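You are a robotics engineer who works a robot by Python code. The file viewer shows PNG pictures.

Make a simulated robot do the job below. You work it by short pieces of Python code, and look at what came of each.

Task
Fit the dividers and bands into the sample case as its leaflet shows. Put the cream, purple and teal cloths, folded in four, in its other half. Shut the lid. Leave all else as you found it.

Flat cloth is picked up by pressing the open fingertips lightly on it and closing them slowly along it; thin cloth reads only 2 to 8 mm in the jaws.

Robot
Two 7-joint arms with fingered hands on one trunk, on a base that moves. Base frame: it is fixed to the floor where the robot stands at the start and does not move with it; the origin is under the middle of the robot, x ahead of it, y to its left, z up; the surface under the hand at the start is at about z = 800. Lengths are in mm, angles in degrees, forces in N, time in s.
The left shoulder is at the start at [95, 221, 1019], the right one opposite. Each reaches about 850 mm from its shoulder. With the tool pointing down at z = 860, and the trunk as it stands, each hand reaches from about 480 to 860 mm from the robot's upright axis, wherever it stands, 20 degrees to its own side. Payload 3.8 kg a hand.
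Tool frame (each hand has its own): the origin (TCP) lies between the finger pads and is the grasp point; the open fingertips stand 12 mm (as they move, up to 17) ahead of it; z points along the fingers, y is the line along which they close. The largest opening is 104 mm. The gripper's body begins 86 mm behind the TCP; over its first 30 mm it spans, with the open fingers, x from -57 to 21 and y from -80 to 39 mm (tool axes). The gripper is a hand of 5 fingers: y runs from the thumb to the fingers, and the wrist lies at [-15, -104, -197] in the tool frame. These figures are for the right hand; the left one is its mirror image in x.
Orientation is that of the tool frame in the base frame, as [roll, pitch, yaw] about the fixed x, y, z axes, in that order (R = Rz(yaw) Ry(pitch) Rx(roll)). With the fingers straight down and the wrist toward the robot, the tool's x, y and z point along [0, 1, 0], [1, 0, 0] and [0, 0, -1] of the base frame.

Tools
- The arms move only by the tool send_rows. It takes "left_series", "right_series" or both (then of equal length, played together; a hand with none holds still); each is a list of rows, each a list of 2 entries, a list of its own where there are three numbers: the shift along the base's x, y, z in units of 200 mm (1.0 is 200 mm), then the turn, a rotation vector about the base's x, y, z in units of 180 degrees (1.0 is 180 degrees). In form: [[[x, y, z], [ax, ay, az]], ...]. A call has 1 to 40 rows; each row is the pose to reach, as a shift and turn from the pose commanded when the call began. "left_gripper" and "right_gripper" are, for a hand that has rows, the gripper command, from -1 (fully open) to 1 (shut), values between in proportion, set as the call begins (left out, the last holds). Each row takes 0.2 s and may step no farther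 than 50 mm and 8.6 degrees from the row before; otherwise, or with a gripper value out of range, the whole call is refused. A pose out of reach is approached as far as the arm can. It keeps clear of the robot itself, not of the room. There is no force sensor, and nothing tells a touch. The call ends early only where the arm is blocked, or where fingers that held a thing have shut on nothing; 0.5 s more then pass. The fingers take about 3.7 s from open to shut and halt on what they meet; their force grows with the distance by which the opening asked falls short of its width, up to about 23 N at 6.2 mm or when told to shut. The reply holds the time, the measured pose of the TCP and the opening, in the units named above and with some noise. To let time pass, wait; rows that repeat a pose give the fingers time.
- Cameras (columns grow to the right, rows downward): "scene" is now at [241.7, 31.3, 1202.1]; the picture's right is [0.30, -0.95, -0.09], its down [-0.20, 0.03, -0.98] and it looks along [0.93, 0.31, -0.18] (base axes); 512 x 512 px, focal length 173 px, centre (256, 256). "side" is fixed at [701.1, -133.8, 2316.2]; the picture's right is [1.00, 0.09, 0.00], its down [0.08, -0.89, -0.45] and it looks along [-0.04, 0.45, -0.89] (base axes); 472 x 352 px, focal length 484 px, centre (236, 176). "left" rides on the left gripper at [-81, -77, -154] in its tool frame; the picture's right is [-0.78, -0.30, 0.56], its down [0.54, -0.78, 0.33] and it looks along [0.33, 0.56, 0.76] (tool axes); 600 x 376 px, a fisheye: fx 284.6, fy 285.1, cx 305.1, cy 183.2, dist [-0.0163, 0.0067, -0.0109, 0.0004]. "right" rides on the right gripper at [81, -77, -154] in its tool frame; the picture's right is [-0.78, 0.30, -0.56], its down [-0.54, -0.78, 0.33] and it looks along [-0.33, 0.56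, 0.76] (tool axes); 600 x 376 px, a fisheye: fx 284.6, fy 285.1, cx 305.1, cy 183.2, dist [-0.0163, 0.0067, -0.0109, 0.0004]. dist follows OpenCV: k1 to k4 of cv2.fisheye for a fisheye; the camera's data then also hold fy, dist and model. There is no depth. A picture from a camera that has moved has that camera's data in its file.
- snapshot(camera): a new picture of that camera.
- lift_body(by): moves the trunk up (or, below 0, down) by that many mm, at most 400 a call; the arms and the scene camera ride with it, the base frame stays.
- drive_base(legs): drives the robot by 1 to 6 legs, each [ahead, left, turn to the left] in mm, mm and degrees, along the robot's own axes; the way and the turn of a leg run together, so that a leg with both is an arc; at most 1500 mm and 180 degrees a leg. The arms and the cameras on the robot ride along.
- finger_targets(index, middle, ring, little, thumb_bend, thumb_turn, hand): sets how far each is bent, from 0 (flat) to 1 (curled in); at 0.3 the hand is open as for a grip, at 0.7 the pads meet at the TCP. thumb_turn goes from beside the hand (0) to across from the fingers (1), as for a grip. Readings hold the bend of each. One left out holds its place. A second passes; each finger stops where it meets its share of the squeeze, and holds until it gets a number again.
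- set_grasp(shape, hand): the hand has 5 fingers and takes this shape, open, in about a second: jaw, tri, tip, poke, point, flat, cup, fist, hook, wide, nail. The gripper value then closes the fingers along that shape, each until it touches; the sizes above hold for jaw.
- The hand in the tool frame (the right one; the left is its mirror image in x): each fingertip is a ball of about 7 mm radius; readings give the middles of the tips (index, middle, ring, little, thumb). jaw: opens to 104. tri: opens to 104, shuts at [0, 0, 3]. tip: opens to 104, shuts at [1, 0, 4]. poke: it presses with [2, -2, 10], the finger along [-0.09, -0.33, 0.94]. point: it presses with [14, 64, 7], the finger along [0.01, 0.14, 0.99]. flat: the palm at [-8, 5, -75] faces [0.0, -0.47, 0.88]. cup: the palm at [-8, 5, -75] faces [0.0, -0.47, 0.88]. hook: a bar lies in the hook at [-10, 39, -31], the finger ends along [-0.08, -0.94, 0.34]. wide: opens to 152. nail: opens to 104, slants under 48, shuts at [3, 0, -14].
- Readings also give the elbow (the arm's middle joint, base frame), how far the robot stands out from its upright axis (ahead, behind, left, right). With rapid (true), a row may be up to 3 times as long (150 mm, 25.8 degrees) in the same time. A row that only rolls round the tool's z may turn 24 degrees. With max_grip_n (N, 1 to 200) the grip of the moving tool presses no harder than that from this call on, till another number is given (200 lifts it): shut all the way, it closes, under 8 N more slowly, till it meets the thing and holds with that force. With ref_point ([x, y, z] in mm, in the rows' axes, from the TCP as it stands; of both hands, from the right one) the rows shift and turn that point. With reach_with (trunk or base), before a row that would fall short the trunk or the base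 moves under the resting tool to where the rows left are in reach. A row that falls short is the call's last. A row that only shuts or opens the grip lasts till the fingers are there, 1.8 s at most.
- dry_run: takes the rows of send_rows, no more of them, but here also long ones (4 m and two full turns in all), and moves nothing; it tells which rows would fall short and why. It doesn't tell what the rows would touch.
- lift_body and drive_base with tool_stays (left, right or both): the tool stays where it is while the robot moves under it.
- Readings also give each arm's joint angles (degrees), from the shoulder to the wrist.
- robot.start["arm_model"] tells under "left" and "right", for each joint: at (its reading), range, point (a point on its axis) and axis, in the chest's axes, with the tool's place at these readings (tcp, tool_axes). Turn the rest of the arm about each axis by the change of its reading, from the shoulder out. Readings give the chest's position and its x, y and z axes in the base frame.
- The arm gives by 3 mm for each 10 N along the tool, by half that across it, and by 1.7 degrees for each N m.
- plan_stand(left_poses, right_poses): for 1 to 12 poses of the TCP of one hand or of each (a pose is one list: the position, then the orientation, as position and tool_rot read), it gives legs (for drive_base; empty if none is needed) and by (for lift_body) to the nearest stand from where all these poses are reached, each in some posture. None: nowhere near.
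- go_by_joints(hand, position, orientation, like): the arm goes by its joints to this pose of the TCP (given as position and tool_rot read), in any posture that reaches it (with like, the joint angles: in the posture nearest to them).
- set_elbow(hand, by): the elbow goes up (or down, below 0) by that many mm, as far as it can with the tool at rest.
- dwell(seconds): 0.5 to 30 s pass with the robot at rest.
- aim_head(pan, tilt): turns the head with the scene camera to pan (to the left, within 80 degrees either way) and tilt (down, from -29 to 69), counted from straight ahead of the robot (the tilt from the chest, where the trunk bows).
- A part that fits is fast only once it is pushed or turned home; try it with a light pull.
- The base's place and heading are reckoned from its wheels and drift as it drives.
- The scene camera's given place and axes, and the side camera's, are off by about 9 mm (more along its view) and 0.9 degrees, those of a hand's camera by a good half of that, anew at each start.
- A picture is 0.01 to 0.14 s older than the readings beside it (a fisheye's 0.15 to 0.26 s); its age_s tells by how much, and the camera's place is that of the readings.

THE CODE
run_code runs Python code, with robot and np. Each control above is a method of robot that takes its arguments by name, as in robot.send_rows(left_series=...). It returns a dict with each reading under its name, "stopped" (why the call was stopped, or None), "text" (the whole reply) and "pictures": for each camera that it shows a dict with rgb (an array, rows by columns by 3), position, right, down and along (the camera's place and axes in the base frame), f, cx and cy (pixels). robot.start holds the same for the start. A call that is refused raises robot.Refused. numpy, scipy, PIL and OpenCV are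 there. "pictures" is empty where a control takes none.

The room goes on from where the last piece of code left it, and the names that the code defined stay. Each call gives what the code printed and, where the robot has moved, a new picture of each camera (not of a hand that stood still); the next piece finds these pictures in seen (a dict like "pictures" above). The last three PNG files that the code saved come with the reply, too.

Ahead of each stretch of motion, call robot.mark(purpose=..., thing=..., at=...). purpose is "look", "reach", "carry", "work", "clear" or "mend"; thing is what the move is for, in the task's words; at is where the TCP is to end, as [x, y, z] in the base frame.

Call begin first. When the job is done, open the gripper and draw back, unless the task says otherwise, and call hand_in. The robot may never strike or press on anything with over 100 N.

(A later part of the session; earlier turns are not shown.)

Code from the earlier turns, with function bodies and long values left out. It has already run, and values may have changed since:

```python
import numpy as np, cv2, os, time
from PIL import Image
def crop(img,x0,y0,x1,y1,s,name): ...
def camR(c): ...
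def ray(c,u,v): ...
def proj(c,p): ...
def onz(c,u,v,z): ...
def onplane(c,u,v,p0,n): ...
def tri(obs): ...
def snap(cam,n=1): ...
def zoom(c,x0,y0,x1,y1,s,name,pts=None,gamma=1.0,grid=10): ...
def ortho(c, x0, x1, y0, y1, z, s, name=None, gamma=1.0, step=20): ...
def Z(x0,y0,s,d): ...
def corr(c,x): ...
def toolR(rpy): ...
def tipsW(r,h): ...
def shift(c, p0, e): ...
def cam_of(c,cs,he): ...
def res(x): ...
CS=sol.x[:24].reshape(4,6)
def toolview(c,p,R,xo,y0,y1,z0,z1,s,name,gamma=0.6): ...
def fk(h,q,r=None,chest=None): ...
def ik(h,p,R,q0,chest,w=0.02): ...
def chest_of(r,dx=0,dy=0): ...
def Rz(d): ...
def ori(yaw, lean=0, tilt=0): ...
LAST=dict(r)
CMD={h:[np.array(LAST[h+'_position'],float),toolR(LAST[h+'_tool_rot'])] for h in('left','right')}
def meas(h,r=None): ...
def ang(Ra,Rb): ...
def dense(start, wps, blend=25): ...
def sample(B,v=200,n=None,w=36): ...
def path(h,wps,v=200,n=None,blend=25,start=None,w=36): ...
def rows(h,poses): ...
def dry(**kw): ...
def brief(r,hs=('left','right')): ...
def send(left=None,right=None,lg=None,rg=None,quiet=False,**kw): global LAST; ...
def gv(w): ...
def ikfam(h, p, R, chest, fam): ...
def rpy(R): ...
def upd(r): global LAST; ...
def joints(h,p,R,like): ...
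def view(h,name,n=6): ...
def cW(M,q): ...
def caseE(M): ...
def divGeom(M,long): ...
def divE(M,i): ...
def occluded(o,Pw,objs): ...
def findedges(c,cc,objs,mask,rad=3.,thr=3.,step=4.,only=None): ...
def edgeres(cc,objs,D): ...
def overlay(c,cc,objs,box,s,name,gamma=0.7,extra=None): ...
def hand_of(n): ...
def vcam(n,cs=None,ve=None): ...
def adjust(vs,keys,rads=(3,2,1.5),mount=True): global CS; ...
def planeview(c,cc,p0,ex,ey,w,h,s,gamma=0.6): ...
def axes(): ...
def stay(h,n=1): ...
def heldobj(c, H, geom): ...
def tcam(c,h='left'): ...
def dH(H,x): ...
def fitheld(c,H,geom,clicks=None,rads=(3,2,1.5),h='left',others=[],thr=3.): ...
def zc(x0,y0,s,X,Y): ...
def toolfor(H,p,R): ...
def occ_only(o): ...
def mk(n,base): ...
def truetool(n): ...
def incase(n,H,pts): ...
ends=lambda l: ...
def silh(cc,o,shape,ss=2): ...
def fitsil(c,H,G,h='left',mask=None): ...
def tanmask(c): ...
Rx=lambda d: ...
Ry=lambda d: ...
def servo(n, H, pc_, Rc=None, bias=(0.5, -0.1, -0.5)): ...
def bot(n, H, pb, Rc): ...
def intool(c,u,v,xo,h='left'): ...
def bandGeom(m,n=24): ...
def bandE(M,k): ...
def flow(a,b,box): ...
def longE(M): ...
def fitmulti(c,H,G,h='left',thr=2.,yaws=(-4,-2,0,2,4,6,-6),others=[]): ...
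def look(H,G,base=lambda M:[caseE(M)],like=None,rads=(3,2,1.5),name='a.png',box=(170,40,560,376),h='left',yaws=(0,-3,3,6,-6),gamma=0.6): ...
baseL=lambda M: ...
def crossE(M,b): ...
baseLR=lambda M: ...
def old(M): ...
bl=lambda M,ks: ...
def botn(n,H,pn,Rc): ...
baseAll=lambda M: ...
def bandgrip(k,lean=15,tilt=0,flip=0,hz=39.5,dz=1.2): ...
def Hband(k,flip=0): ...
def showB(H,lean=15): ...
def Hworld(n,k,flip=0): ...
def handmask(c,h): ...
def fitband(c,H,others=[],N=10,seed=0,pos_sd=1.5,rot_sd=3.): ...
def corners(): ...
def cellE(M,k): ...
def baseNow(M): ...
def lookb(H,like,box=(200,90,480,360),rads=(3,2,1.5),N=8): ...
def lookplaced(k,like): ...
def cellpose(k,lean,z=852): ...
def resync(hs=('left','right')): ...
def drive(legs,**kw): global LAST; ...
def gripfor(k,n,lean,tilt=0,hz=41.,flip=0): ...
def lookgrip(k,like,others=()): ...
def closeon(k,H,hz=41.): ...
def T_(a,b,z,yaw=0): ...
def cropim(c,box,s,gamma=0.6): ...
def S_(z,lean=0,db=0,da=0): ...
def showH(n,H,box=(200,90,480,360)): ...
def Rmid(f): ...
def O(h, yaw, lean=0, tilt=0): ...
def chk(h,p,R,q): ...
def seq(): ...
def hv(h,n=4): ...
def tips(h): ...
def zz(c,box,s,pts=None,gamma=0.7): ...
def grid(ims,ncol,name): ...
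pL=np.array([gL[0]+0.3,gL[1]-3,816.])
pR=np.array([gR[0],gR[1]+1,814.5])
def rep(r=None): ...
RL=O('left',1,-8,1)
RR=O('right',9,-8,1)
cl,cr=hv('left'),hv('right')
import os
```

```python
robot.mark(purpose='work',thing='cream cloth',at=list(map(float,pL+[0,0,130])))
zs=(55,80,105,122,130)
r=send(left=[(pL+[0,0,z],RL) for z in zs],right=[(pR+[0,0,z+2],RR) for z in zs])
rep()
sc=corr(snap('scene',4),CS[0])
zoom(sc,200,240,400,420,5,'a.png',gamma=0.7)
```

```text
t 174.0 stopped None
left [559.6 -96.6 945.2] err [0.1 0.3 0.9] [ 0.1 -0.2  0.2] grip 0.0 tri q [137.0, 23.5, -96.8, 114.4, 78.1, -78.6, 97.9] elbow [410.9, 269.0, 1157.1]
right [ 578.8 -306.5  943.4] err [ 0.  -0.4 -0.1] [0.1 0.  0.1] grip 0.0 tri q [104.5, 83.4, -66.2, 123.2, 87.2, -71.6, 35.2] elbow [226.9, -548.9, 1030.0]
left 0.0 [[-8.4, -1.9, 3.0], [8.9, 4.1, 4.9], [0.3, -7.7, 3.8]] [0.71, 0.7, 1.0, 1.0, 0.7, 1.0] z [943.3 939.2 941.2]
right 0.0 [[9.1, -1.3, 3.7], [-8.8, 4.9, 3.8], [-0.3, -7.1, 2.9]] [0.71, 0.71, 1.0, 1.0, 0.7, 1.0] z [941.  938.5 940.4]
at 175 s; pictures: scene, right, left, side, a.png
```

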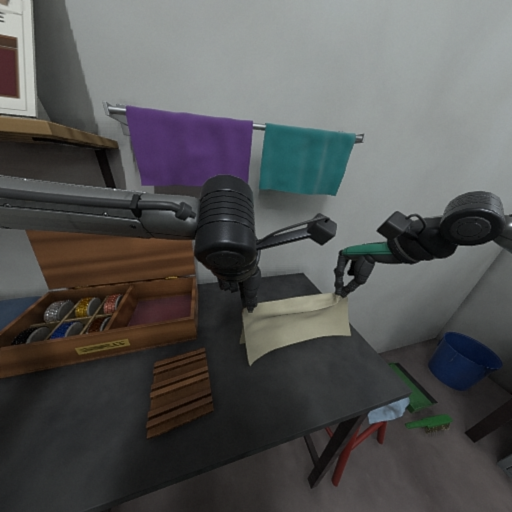

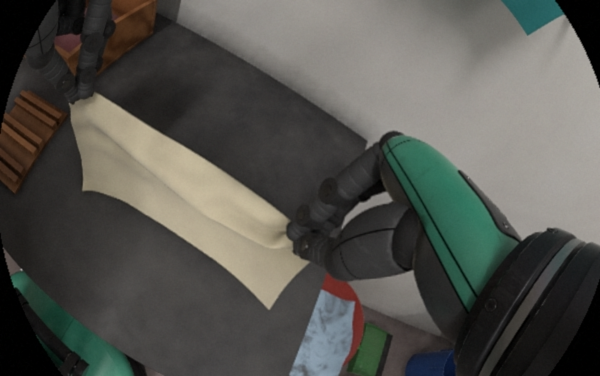

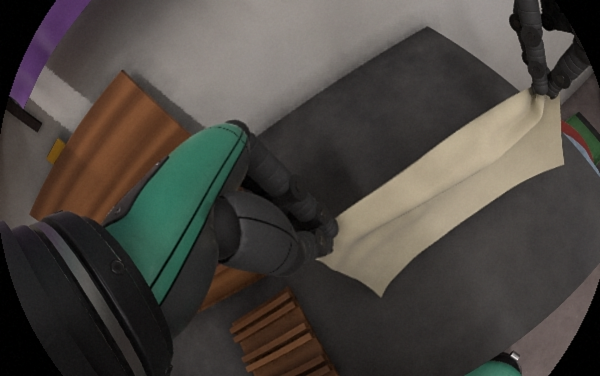

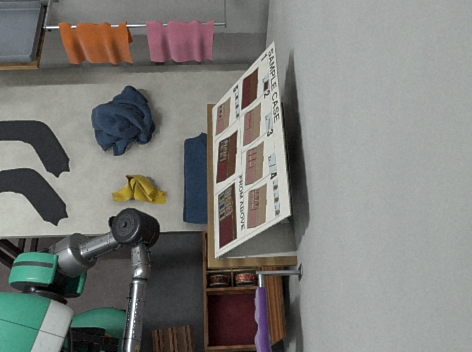

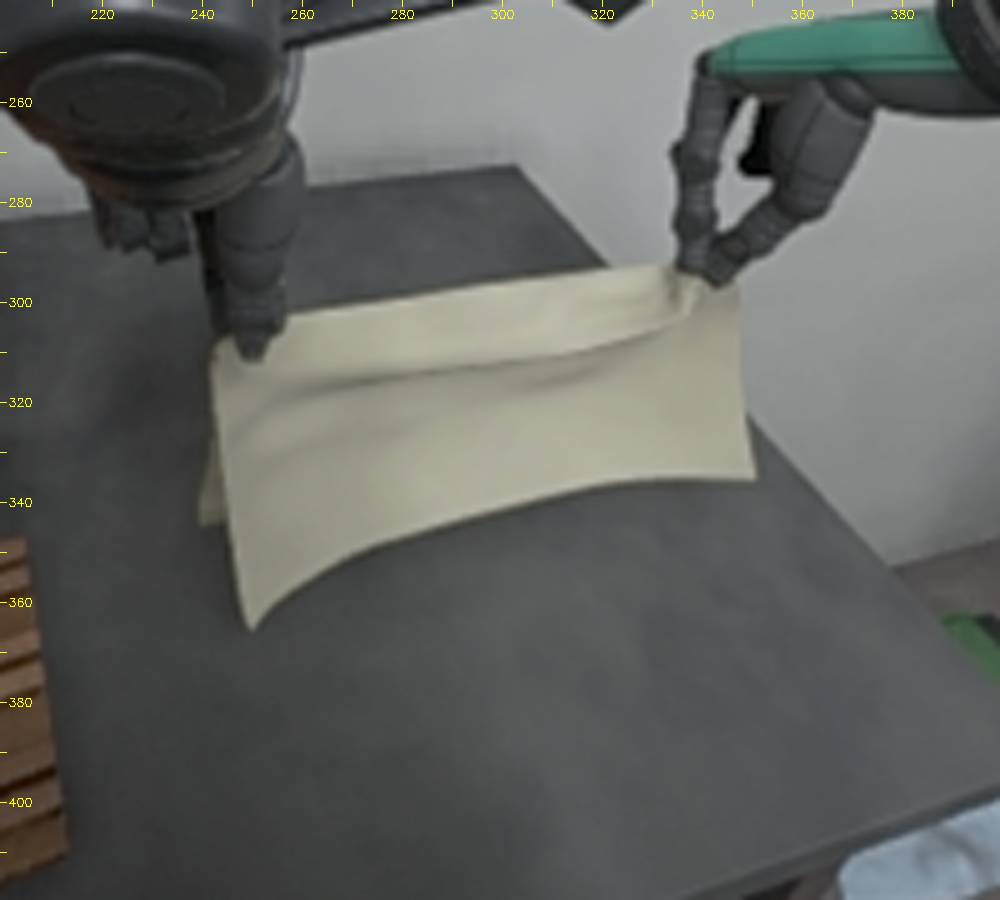

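```python
cl,cr=hv('left'),hv('right')
def tri3(obs):
    A=np.zeros((3,3)); b=np.zeros(3)
    for c,u,v in obs:
        d=ray(c,u,v); d=d/np.linalg.norm(d); P=np.eye(3)-np.outer(d,d); A+=P; b+=P@c['position']
    x=np.linalg.solve(A,b); return x,[round(float(np.linalg.norm(proj(c,x)-[u,v])),1) for c,u,v in obs]
print(tri3([(sc,250,365.5),(cr,83,190),(cl,382,297)]))
print(tri3([(sc,350.5,335.5),(cr,271,309),(cl,564,164)]))
for z in (815,825,835,845): print(z,onz(sc,239.5,344.5,z))
print(cl['position'],cr['position'],sc['position'])
grid([zz(cl,(290,60,600,320),2),zz(cr,(30,60,340,320),2)],2,'a.png'); os.remove('t.png')
```

```text
(array([523.1, -98.4, 799.5]), [0.4, 1.1, 1.8])
(array([ 542.3, -338.3,  837.1]), [1.0, 1.3, 1.7])
815 [564.4 -78.6 815. ]
825 [557.2 -78.2 825. ]
835 [549.9 -77.8 835. ]
845 [542.7 -77.3 845. ]
[ 480.4 -149.9 1106.8] [ 488.2 -259.4 1108. ] [ 302.6  -62.9 1175.7]
at 175 s; pictures: a.png
```

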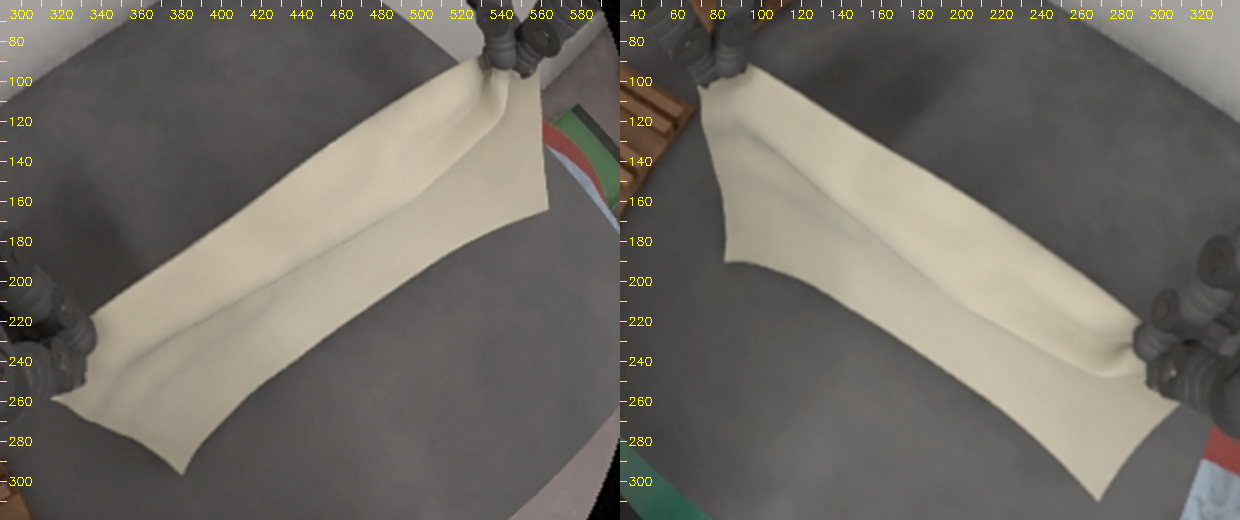

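```python
f5=np.array([np.cos(np.radians(5.2)),np.sin(np.radians(5.2)),0])
prof=[(12,138),(45,145),(85,147),(120,146),(145,141),(152,133),(142,120),(120,104),(96,85),(72,65),(48,45),(26,28),(10,16),(2,10)]
baseL=np.array([pL[0],pL[1],816.5]); baseR=np.array([pR[0],pR[1],813.5])
pl=[(baseL+f5*s+[0,0,h-2],O('left',1,-8,1+min(1,max(0,(k-5)/8))*9)) for k,(s,h) in enumerate(prof)]
pr=[(baseR+f5*s+[0,0,h-2],O('right',9,-8,1+min(1,max(0,(k-5)/8))*9)) for k,(s,h) in enumerate(prof)]
print(dry(left=pl,right=pr)[:200])
robot.mark(purpose='work',thing='cream cloth',at=list(map(float,pl[-1][0])))
r=send(left=pl,right=pr); rep()
sc=corr(snap('scene',4),CS[0]); cl,cr=hv('left'),hv('right')
grid([ortho(c_,480,760,-370,-30,807,1.8,step=50,gamma=0.8) for c_ in(cl,cr,sc)],2,'a.png')
```

```text
every row is in reach
left fingertips at the last pose, as now bent (base frame): [[560.0, -105.0, 822.0], [566.0, -88.0, 819.0], [544.0, -62.0, 884.0], [542.0, -51.0, 887.0], [554.0, -97.0, 819.0]]
r
t 178.4 stopped None
left [561.8 -96.6 825. ] err [0.3 0.1 0.5] [ 0.1  0.1 -0.2] grip 0.0 tri q [127.7, 19.3, -110.0, 122.4, 51.0, -77.1, 117.3] elbow [438.0, 249.9, 1110.1]
right [ 581.1 -305.8  821.3] err [ 0.3  0.1 -0.2] [0.1 0.2 0.2] grip 0.0 tri q [88.0, 92.5, -75.9, 132.6, 61.7, -43.5, 46.4] elbow [184.0, -555.0, 1020.9]
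left 0.0 [[-8.4, -1.9, 3.0], [8.9, 4.1, 4.9], [0.3, -7.7, 3.8]] [0.71, 0.7, 1.0, 1.0, 0.7, 1.0] z [822.9 819.7 819.9]
right 0.0 [[9.1, -1.3, 3.7], [-8.8, 4.9, 3.8], [-0.3, -7.1, 2.9]] [0.71, 0.71, 1.0, 1.0, 0.7, 1.0] z [818.8 817.2 817.2]
at 178 s; pictures: scene, right, left, side, a.png
```

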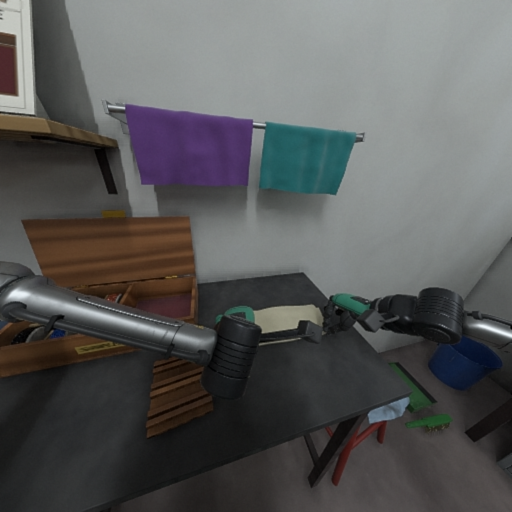

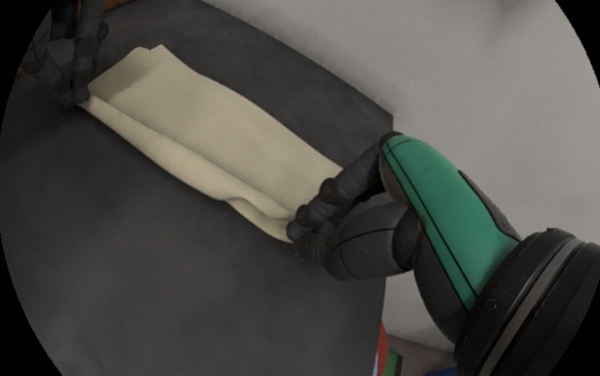

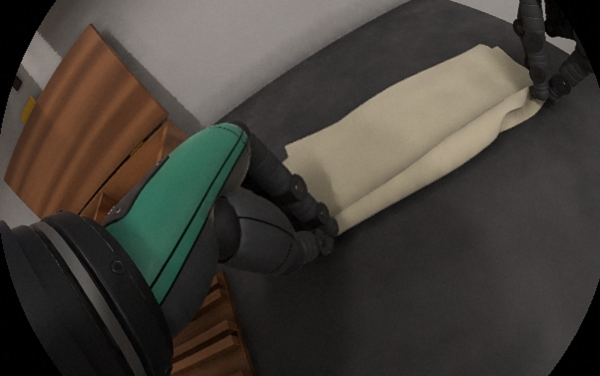

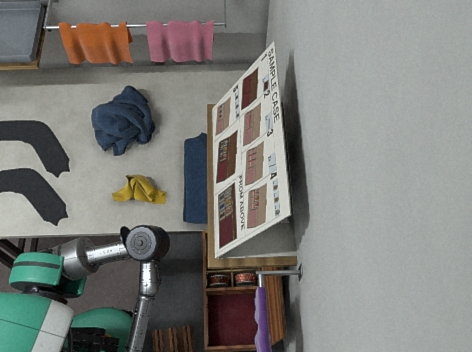

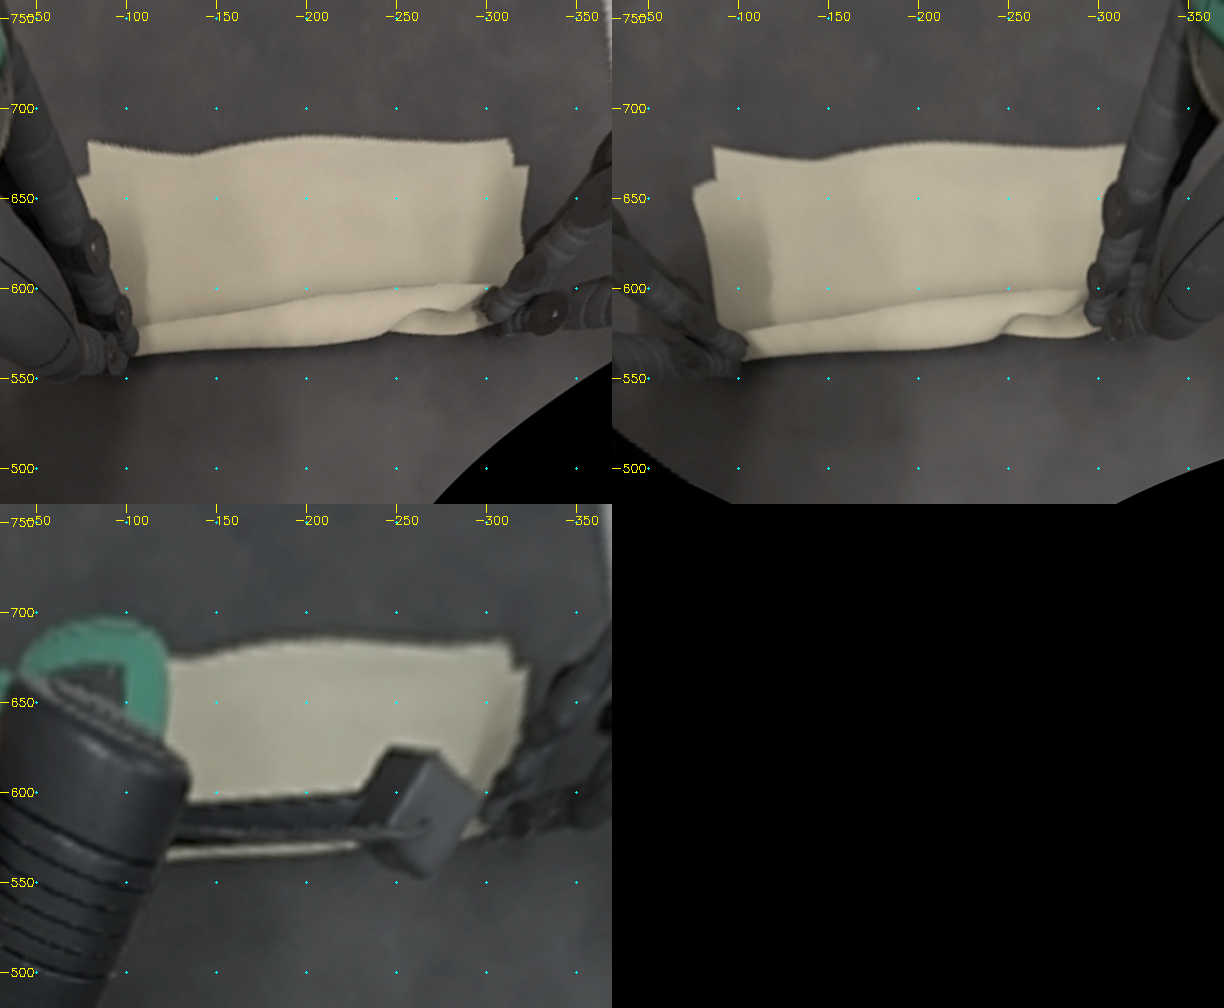

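```python
(p1,R1),(p2,R2)=CMD['left'],CMD['right']
robot.mark(purpose='clear',thing='cream cloth',at=list(map(float,p1+[10,-20,60])))
pl=[(p1-f5*s+[0,0,h],R1) for s,h in[(0,1),(2,2),(4,4),(5,10),(5,24)]]; pr=[(p2-f5*s+[0,0,h],R2) for s,h in[(0,1),(2,2),(4,4),(5,10),(5,24)]]
pl+=path('left',[(p1+[5,-15,62],O('left',-22,-3,5))],start=pl[-1],n=3); pr+=path('right',[(p2+[15,15,64],O('right',32,-3,5))],start=pr[-1],n=3)
r=send(left=pl,right=pr,lg=gv(26),rg=gv(26)); rep()
sc=corr(snap('scene',4),CS[0]); cl,cr=hv('left'),hv('right')
grid([ortho(c_,480,760,-370,-30,807,1.8,step=50,gamma=0.8) for c_ in(cl,cr,sc)],2,'a.png')
```

```text
Traceback (most recent call last):
  File "code127", line 5, in <module>
    r=send(left=pl,right=pr,lg=gv(26),rg=gv(26)); rep()
  File "code9", line 50, in send
    r=robot.send_rows(**a,**kw); LAST=dict(r)
Refused: row 7 steps farther than a row can; nothing moved
at 178 s; pictures: scene, side
```

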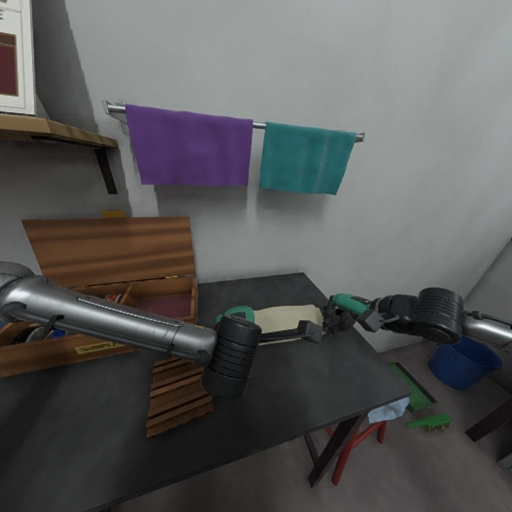

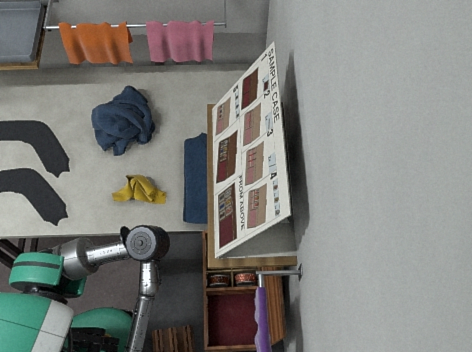

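```python
pl=pl[:5]; pr=pr[:5]
pl+=path('left',[(p1+[5,-15,62],O('left',-22,-3,5))],start=pl[-1],n=4); pr+=path('right',[(p2+[15,15,64],O('right',32,-3,5))],start=pr[-1],n=4)
r=send(left=pl,right=pr,lg=gv(26),rg=gv(26)); rep()
sc=corr(snap('scene',4),CS[0]); cl,cr=hv('left'),hv('right')
grid([ortho(c_,480,760,-370,-30,807,1.8,step=50,gamma=0.8) for c_ in(cl,cr,sc)],2,'a.png')
```

```text
t 180.8 stopped None
left [ 566.6 -111.1  886.6] err [0.1 0.6 0.1] [ 0.2 -0.1 -0.1] grip 25.6 tri q [131.5, 25.3, -103.4, 117.1, 66.9, -62.7, 81.0] elbow [421.0, 277.9, 1131.1]
right [ 596.  -290.7  885.6] err [0.2 0.2 0.1] [-0.3  0.1  0.2] grip 26.6 tri q [89.7, 82.2, -63.0, 119.9, 91.2, -57.7, 6.5] elbow [232.1, -548.1, 1016.2]
left 25.6 [[-8.9, 20.9, 3.6], [8.5, 20.3, 3.1], [-0.2, -20.7, 2.9]] [0.6, 0.6, 0.95, 0.96, 0.61, 1.0] z [885.3 884.9 881.9]
right 26.6 [[8.9, 20.2, 4.1], [-8.5, 19.9, 3.3], [0.0, -20.9, 2.7]] [0.6, 0.6, 0.95, 0.96, 0.6, 1.0] z [883.6 883.6 881.2]
at 181 s; pictures: scene, right, left, side, a.png
```

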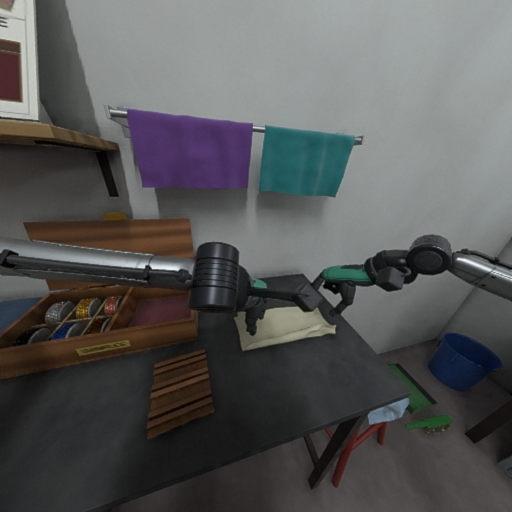

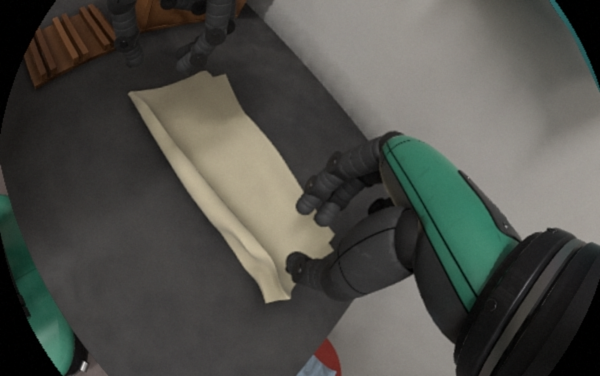

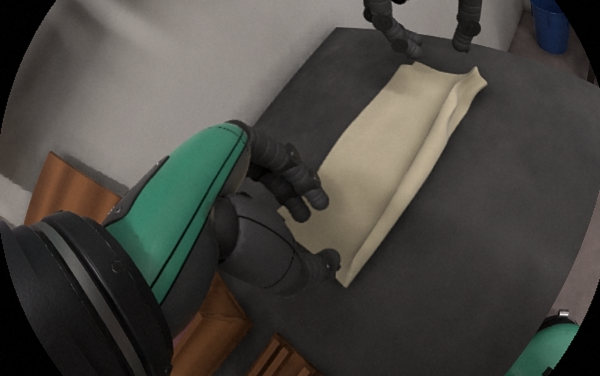

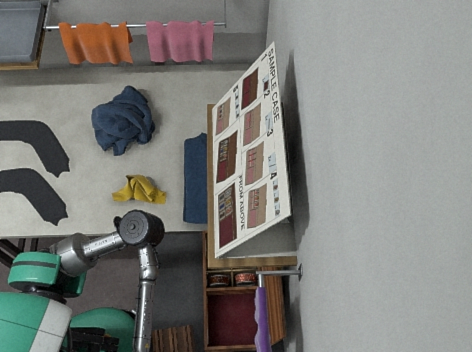

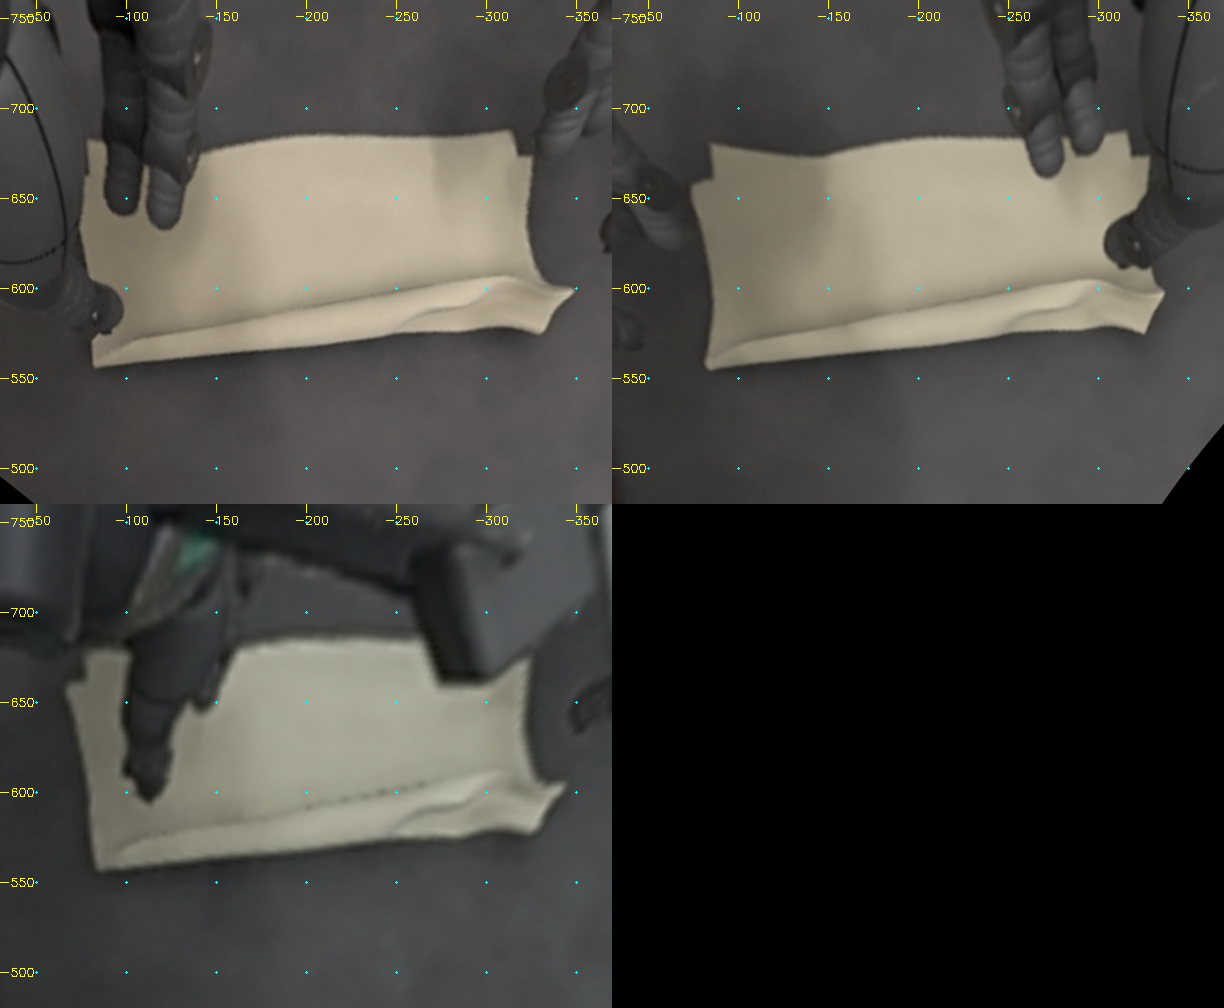

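```python
def zz(c,box,s,pts=None,gamma=0.7):
    zoom(c,*box,s,'/tmp/t_.png',pts=None if pts is None else proj(c,pts),gamma=gamma); im=np.array(Image.open('/tmp/t_.png')); os.remove('/tmp/t_.png'); return im
def stretch(im,lo=60,hi=215): return np.clip((im.astype(float)-lo)/(hi-lo)*255,0,255).astype(np.uint8)
grid([stretch(zz(cl,(390,45,510,165),5,gamma=1),70,190),stretch(zz(cr,(200,200,320,320),5,gamma=1),70,190),stretch(zz(cr,(115,60,235,180),5,gamma=1),70,190),stretch(zz(cl,(290,180,410,300),5,gamma=1),70,190)],2,'a.png')
```

```text
at 181 s; pictures: a.png
```

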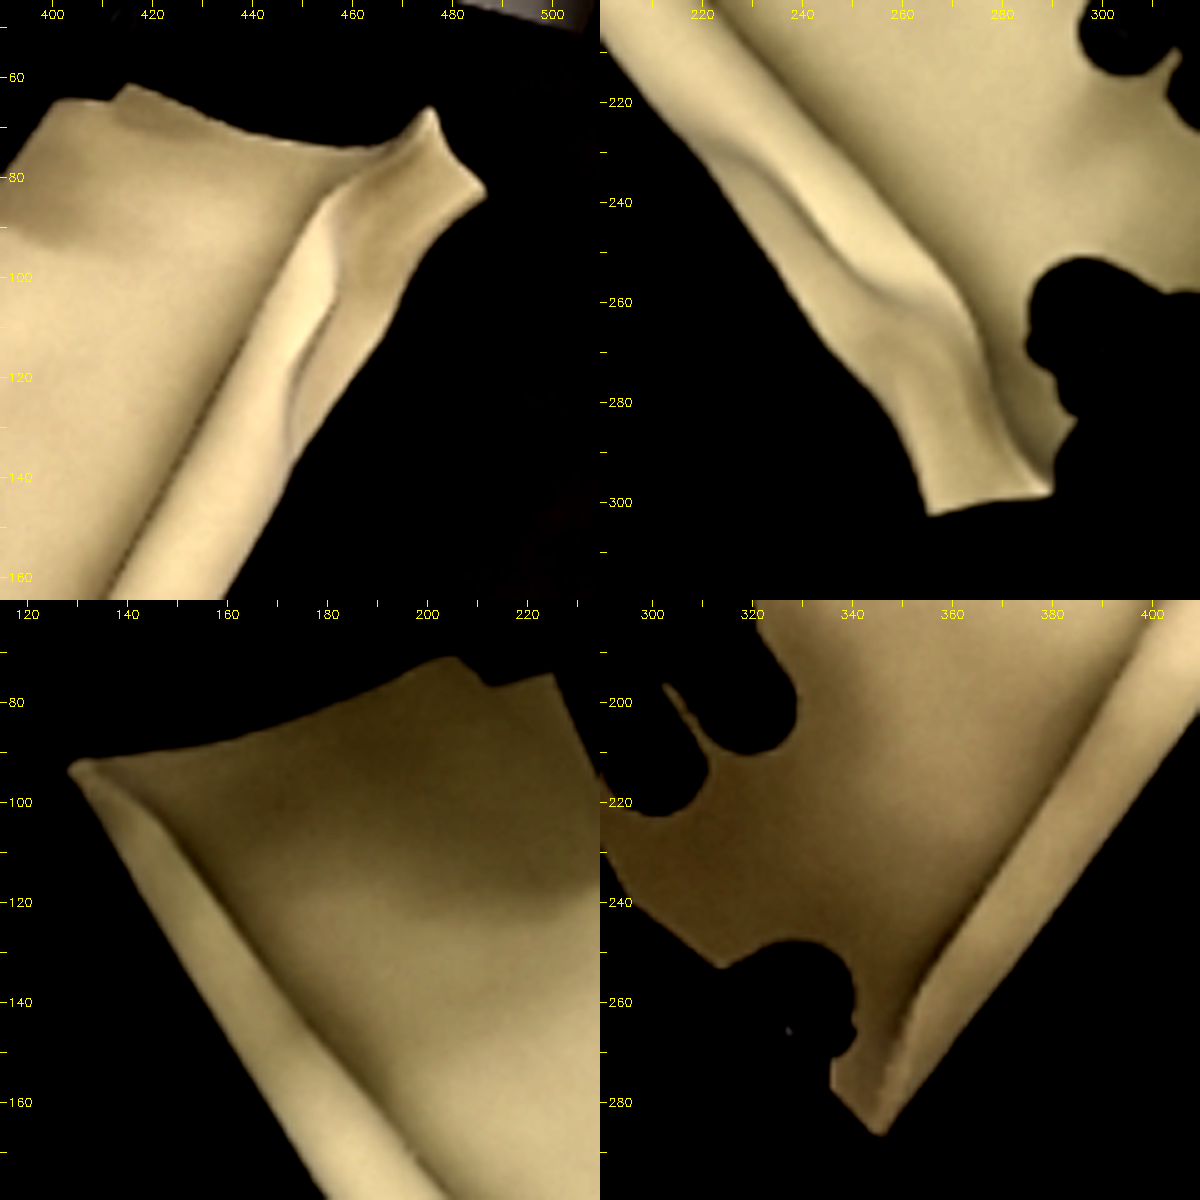

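```python
g=np.array([626.,-201.]); RL=O('left',-86,2,0.7); off=np.array([1.5,-1.7])
pL=np.array([*(g+off),814.3])
pl=path('left',[(np.array([615,-180,868.]),O('left',-72,1,1)),(pL+[0,0,26],RL),(pL+[0,0,7],RL)],v=200,w=38)+[(pL+[0,0,1.5],RL),(pL,RL)]
pr=path('right',[(np.array([620,-375,900.]),O('right',35,-3,10))],n=6)
print(len(pl)); print(dry(left=pl,right=pr+[pr[-1]]*(len(pl)-len(pr)))[:100])
robot.mark(purpose='reach',thing='cream cloth',at=list(map(float,pL)))
r=send(left=pl,right=pr,lg=gv(36),max_grip_n=10); rep()
cl,cr=hv('left'),hv('right')
grid([ortho(c_,480,760,-370,-30,807,1.8,step=50,gamma=0.8) for c_ in(cl,cr)],2,'a.png')
```

```text
13
every row is in reach
left fingertips at the last pose, as now bent (base frame): [[620.0, -223.0, 8
t 183.6 stopped None
left [ 627.4 -202.9  817.7] err [-0.1 -0.2  3.4] [-0.3  0.1 -0.1] grip 33.1 tri q [107.4, 7.2, -92.2, 71.2, 106.1, -52.7, -28.0] elbow [459.1, 187.1, 1024.1]
right [ 619.7 -375.2  900.6] err [-0.3 -0.2  0.6] [-0.2  0.1  0.1] grip 26.6 tri q [87.2, 87.3, -61.0, 106.8, 108.2, -54.8, -18.5] elbow [207.0, -553.0, 1023.9]
left 33.1 [[-8.6, 25.4, 4.1], [8.5, 24.7, 3.9], [0.4, -26.3, 2.1]] [0.56, 0.56, 0.95, 0.96, 0.57, 1.0] z [813.8 814.5 815.2]
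right 26.6 [[8.9, 20.2, 4.1], [-8.5, 19.9, 3.3], [0.0, -20.9, 2.7]] [0.6, 0.6, 0.95, 0.96, 0.6, 1.0] z [900.4 900.3 894.4]
at 184 s; pictures: scene, right, left, side, a.png
```

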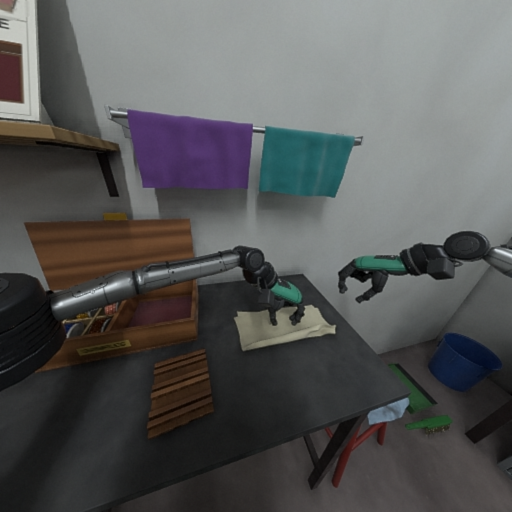

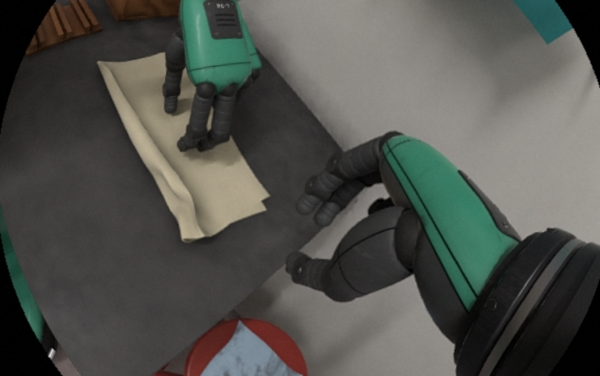

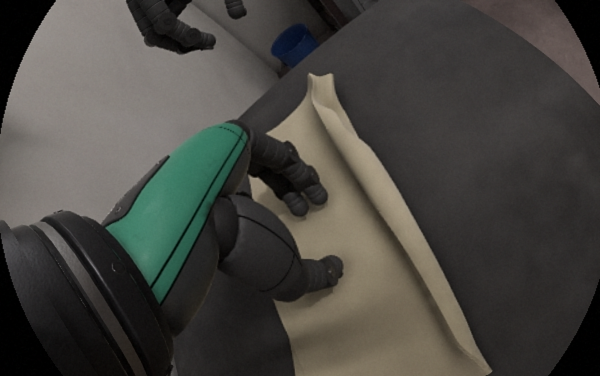

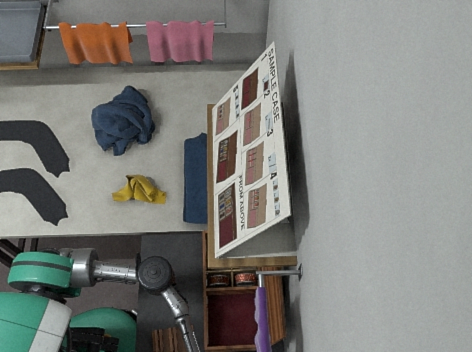

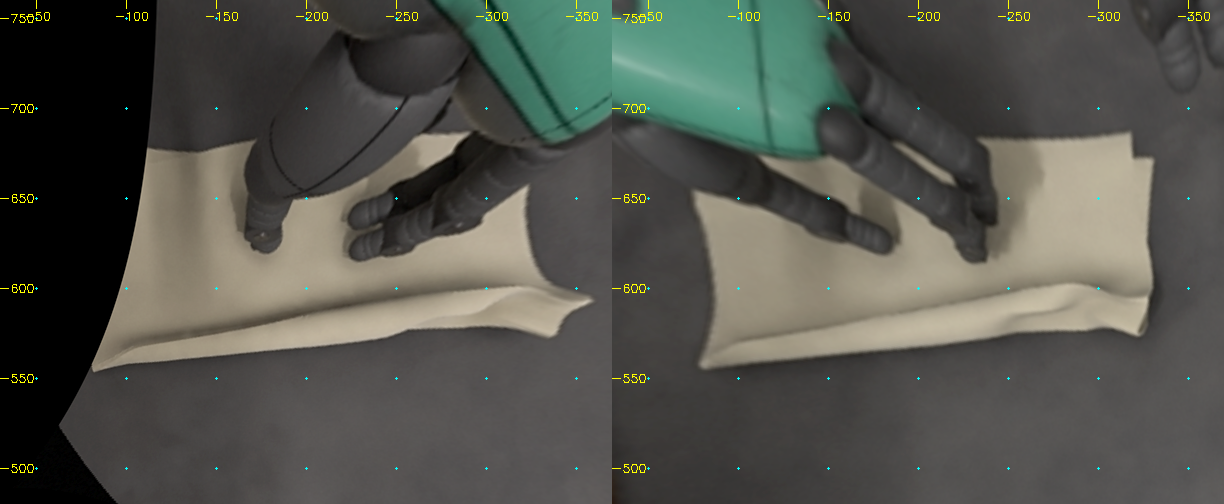

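```python
RL=O('left',-86,1,2); pL[2]=815.6
robot.mark(purpose='work',thing='cream cloth',at=list(map(float,pL)))
r=send(left=[(pL,RL)],lg=1,max_grip_n=10)
r=send(left=[(pL+[0,0,z],RL) for z in(3,10,22,38)])
rep()
cl,cr=hv('left'),hv('right'); sc=corr(snap('scene',4),CS[0])
grid([stretch(zz(cl,(230,60,520,376),2,gamma=1),40,190),stretch(zz(cr,(80,40,290,260),3,gamma=1),40,190)],2,'a.png')
zoom(sc,220,270,350,360,8,'b.png',gamma=0.7)
```

```text
t 184.2 stopped None
left [ 627.6 -202.   818. ] err [0.1 0.7 2.4] [ 0.2 -0.3 -0.2] grip 17.6 tri q [106.9, 7.7, -91.6, 71.3, 106.6, -52.6, -28.7] elbow [459.2, 190.1, 1021.0]
t 185.7 stopped None
left [ 627.8 -202.7  854. ] err [0.3 0.  0.4] [ 0.2 -0.1 -0.1] grip 0.0 tri q [110.4, 7.6, -90.2, 71.1, 108.9, -55.4, -27.7] elbow [459.1, 189.0, 1040.1]
left 0.0 [[-9.3, -3.0, 2.4], [7.2, 4.5, 5.3], [-0.6, -8.3, 4.4]] [0.71, 0.7, 0.97, 0.98, 0.7, 1.0] z [851.3 849.  849.3]
right 26.6 [[8.9, 20.2, 4.1], [-8.5, 19.9, 3.3], [0.0, -20.9, 2.7]] [0.6, 0.6, 0.95, 0.96, 0.6, 1.0] z [899.7 899.6 893.7]
at 186 s; pictures: scene, left, side, a.png, b.png
```

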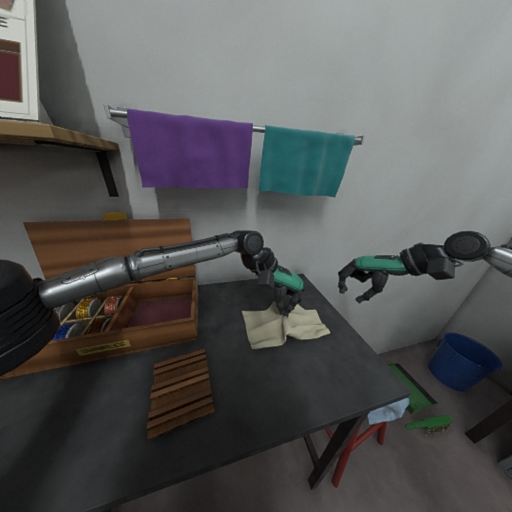

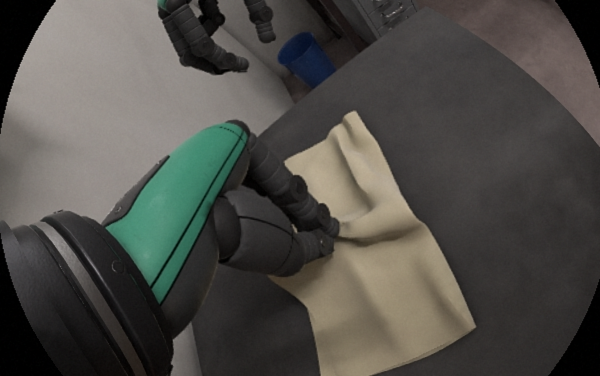

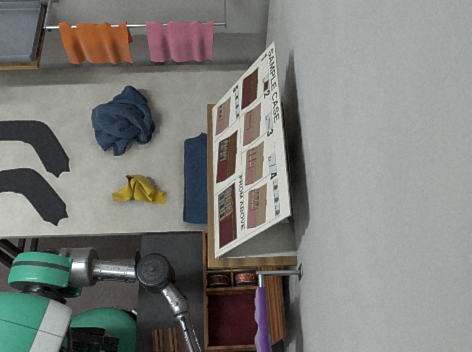

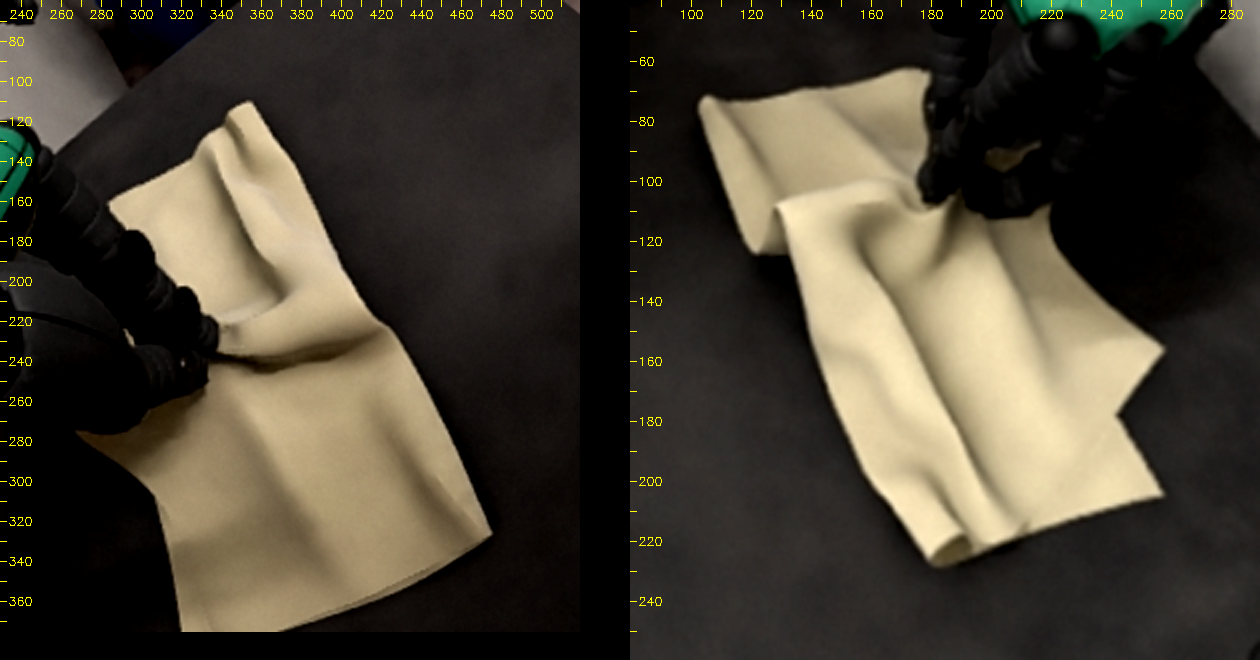

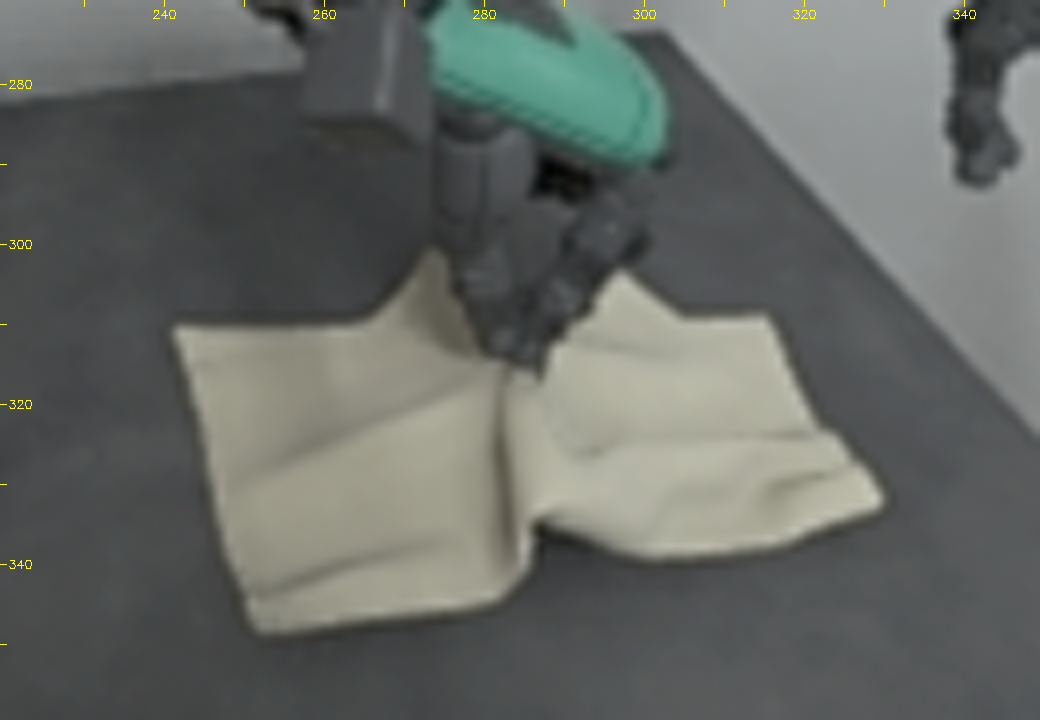

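```python
grid([stretch(ortho(c_,500,760,-370,-50,806,2,step=50,gamma=1),30,200) for c_ in(cl,cr,sc)],2,'a.png')
print(tri3([(sc,297,303.2),(cr,257.5,156.3)]), tri3([(sc,316,309),(cr,257.5,204.5)]), tri3([(sc,273.5,300.5),(cl,267,275)]))
print(tri3([(sc,330,332),(cr,182,228),(cl,355,110)]),tri3([(sc,251,348.5),(cr,104,72),(cl,476,326)]),tri3([(sc,286.5,334.5),(cr,129,108),(cl,421,221)]))
```

```text
(array([ 701.9, -269.1,  803.7]), [0.6, 1.5]) (array([ 671. , -320.4,  800.7]), [0.3, 0.7]) (array([ 688.8, -190.6,  833.3]), [1.5, 5.5])
(array([ 577.2, -313.3,  812. ]), [0.9, 1.3, 1.7]) (array([ 558.9, -106. ,  808.7]), [0.6, 2.0, 3.4]) (array([ 567.5, -187.6,  830.4]), [1.1, 2.6, 7.2])
at 186 s; pictures: a.png
```

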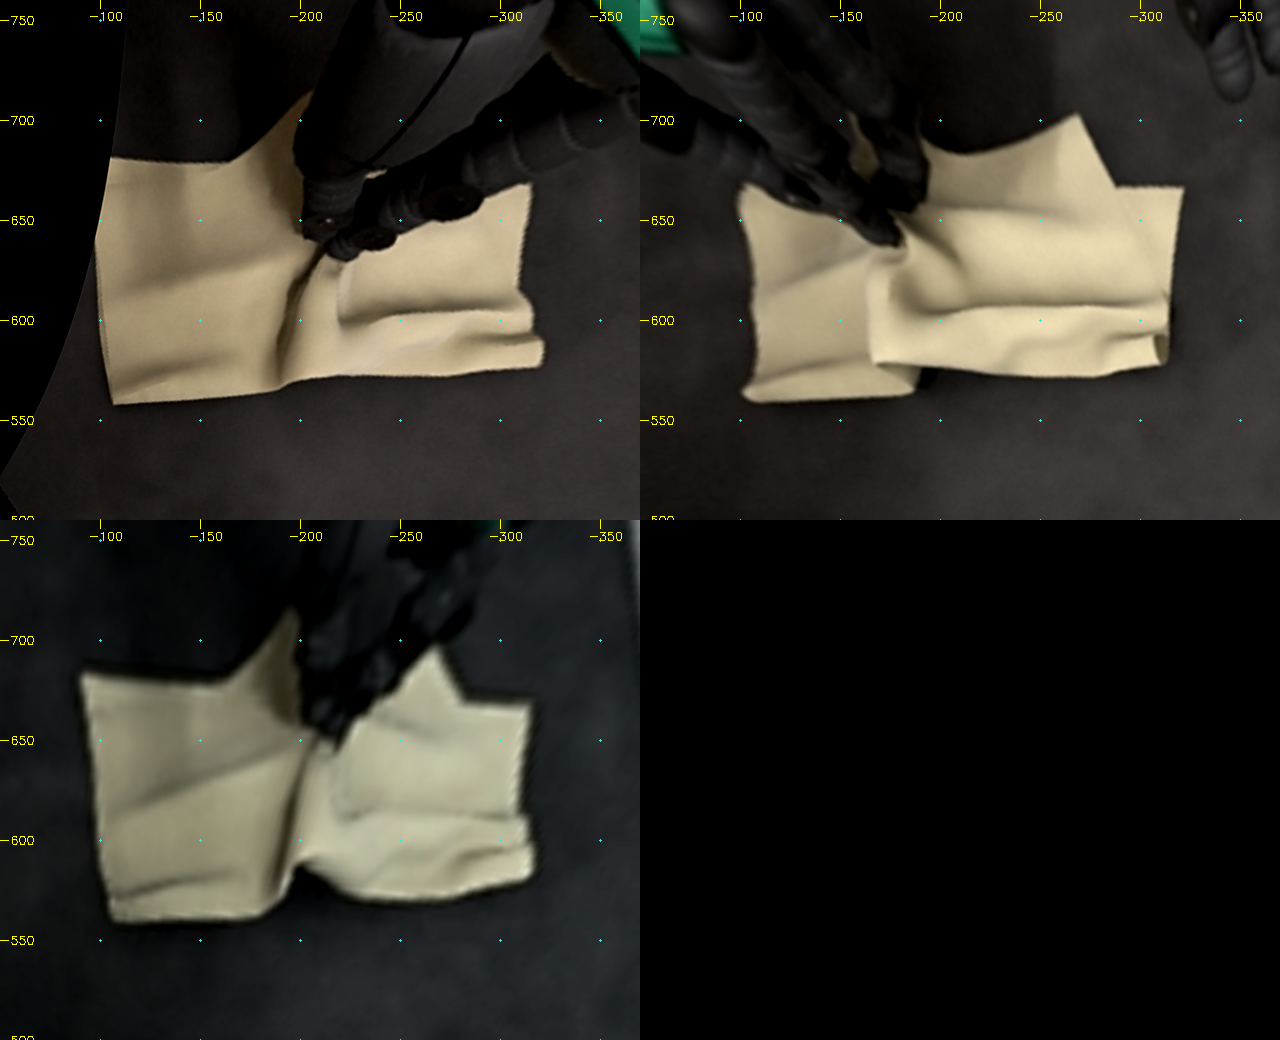

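```python
robot.mark(purpose='mend',thing='cream cloth',at=list(map(float,pL)))
r=send(left=[(pL+[0,0,z],RL) for z in(26,14,5,1.2)])
r=send(left=[(pL+[0,0,1.2],RL)]*11,lg=gv(60)); rep()
cl,cr=hv('left'),hv('right'); sc=corr(snap('scene',4),CS[0])
grid([stretch(ortho(c_,500,760,-370,-50,806,2,step=50,gamma=1),30,200) for c_ in(cl,cr,sc)],2,'a.png')
```

```text
t 187.1 stopped None
left [ 628.3 -202.3  819.7] err [0.8 0.4 2.9] [ 0.  -0.3 -0. ] grip 0.0 tri q [106.8, 7.8, -91.2, 71.3, 106.5, -52.7, -28.6] elbow [459.1, 190.1, 1021.0]
t 190.5 stopped None
left [ 627.3 -202.7  817.8] err [-0.2  0.   1. ] [ 0.2 -0.2 -0.1] grip 34.9 tri q [106.8, 7.7, -91.4, 71.4, 106.4, -52.8, -28.4] elbow [458.9, 188.9, 1021.1]
left 34.9 [[-8.0, 20.5, 3.6], [9.6, 26.6, 3.8], [-0.7, -26.3, 2.9]] [0.59, 0.56, 0.96, 0.97, 0.55, 1.0] z [814.7 815.  814.1]
right 26.6 [[8.9, 20.2, 4.1], [-8.5, 19.9, 3.3], [0.0, -20.9, 2.7]] [0.6, 0.6, 0.95, 0.96, 0.6, 1.0] z [899.7 899.6 893.7]
at 190 s; pictures: scene, left, side, a.png
```

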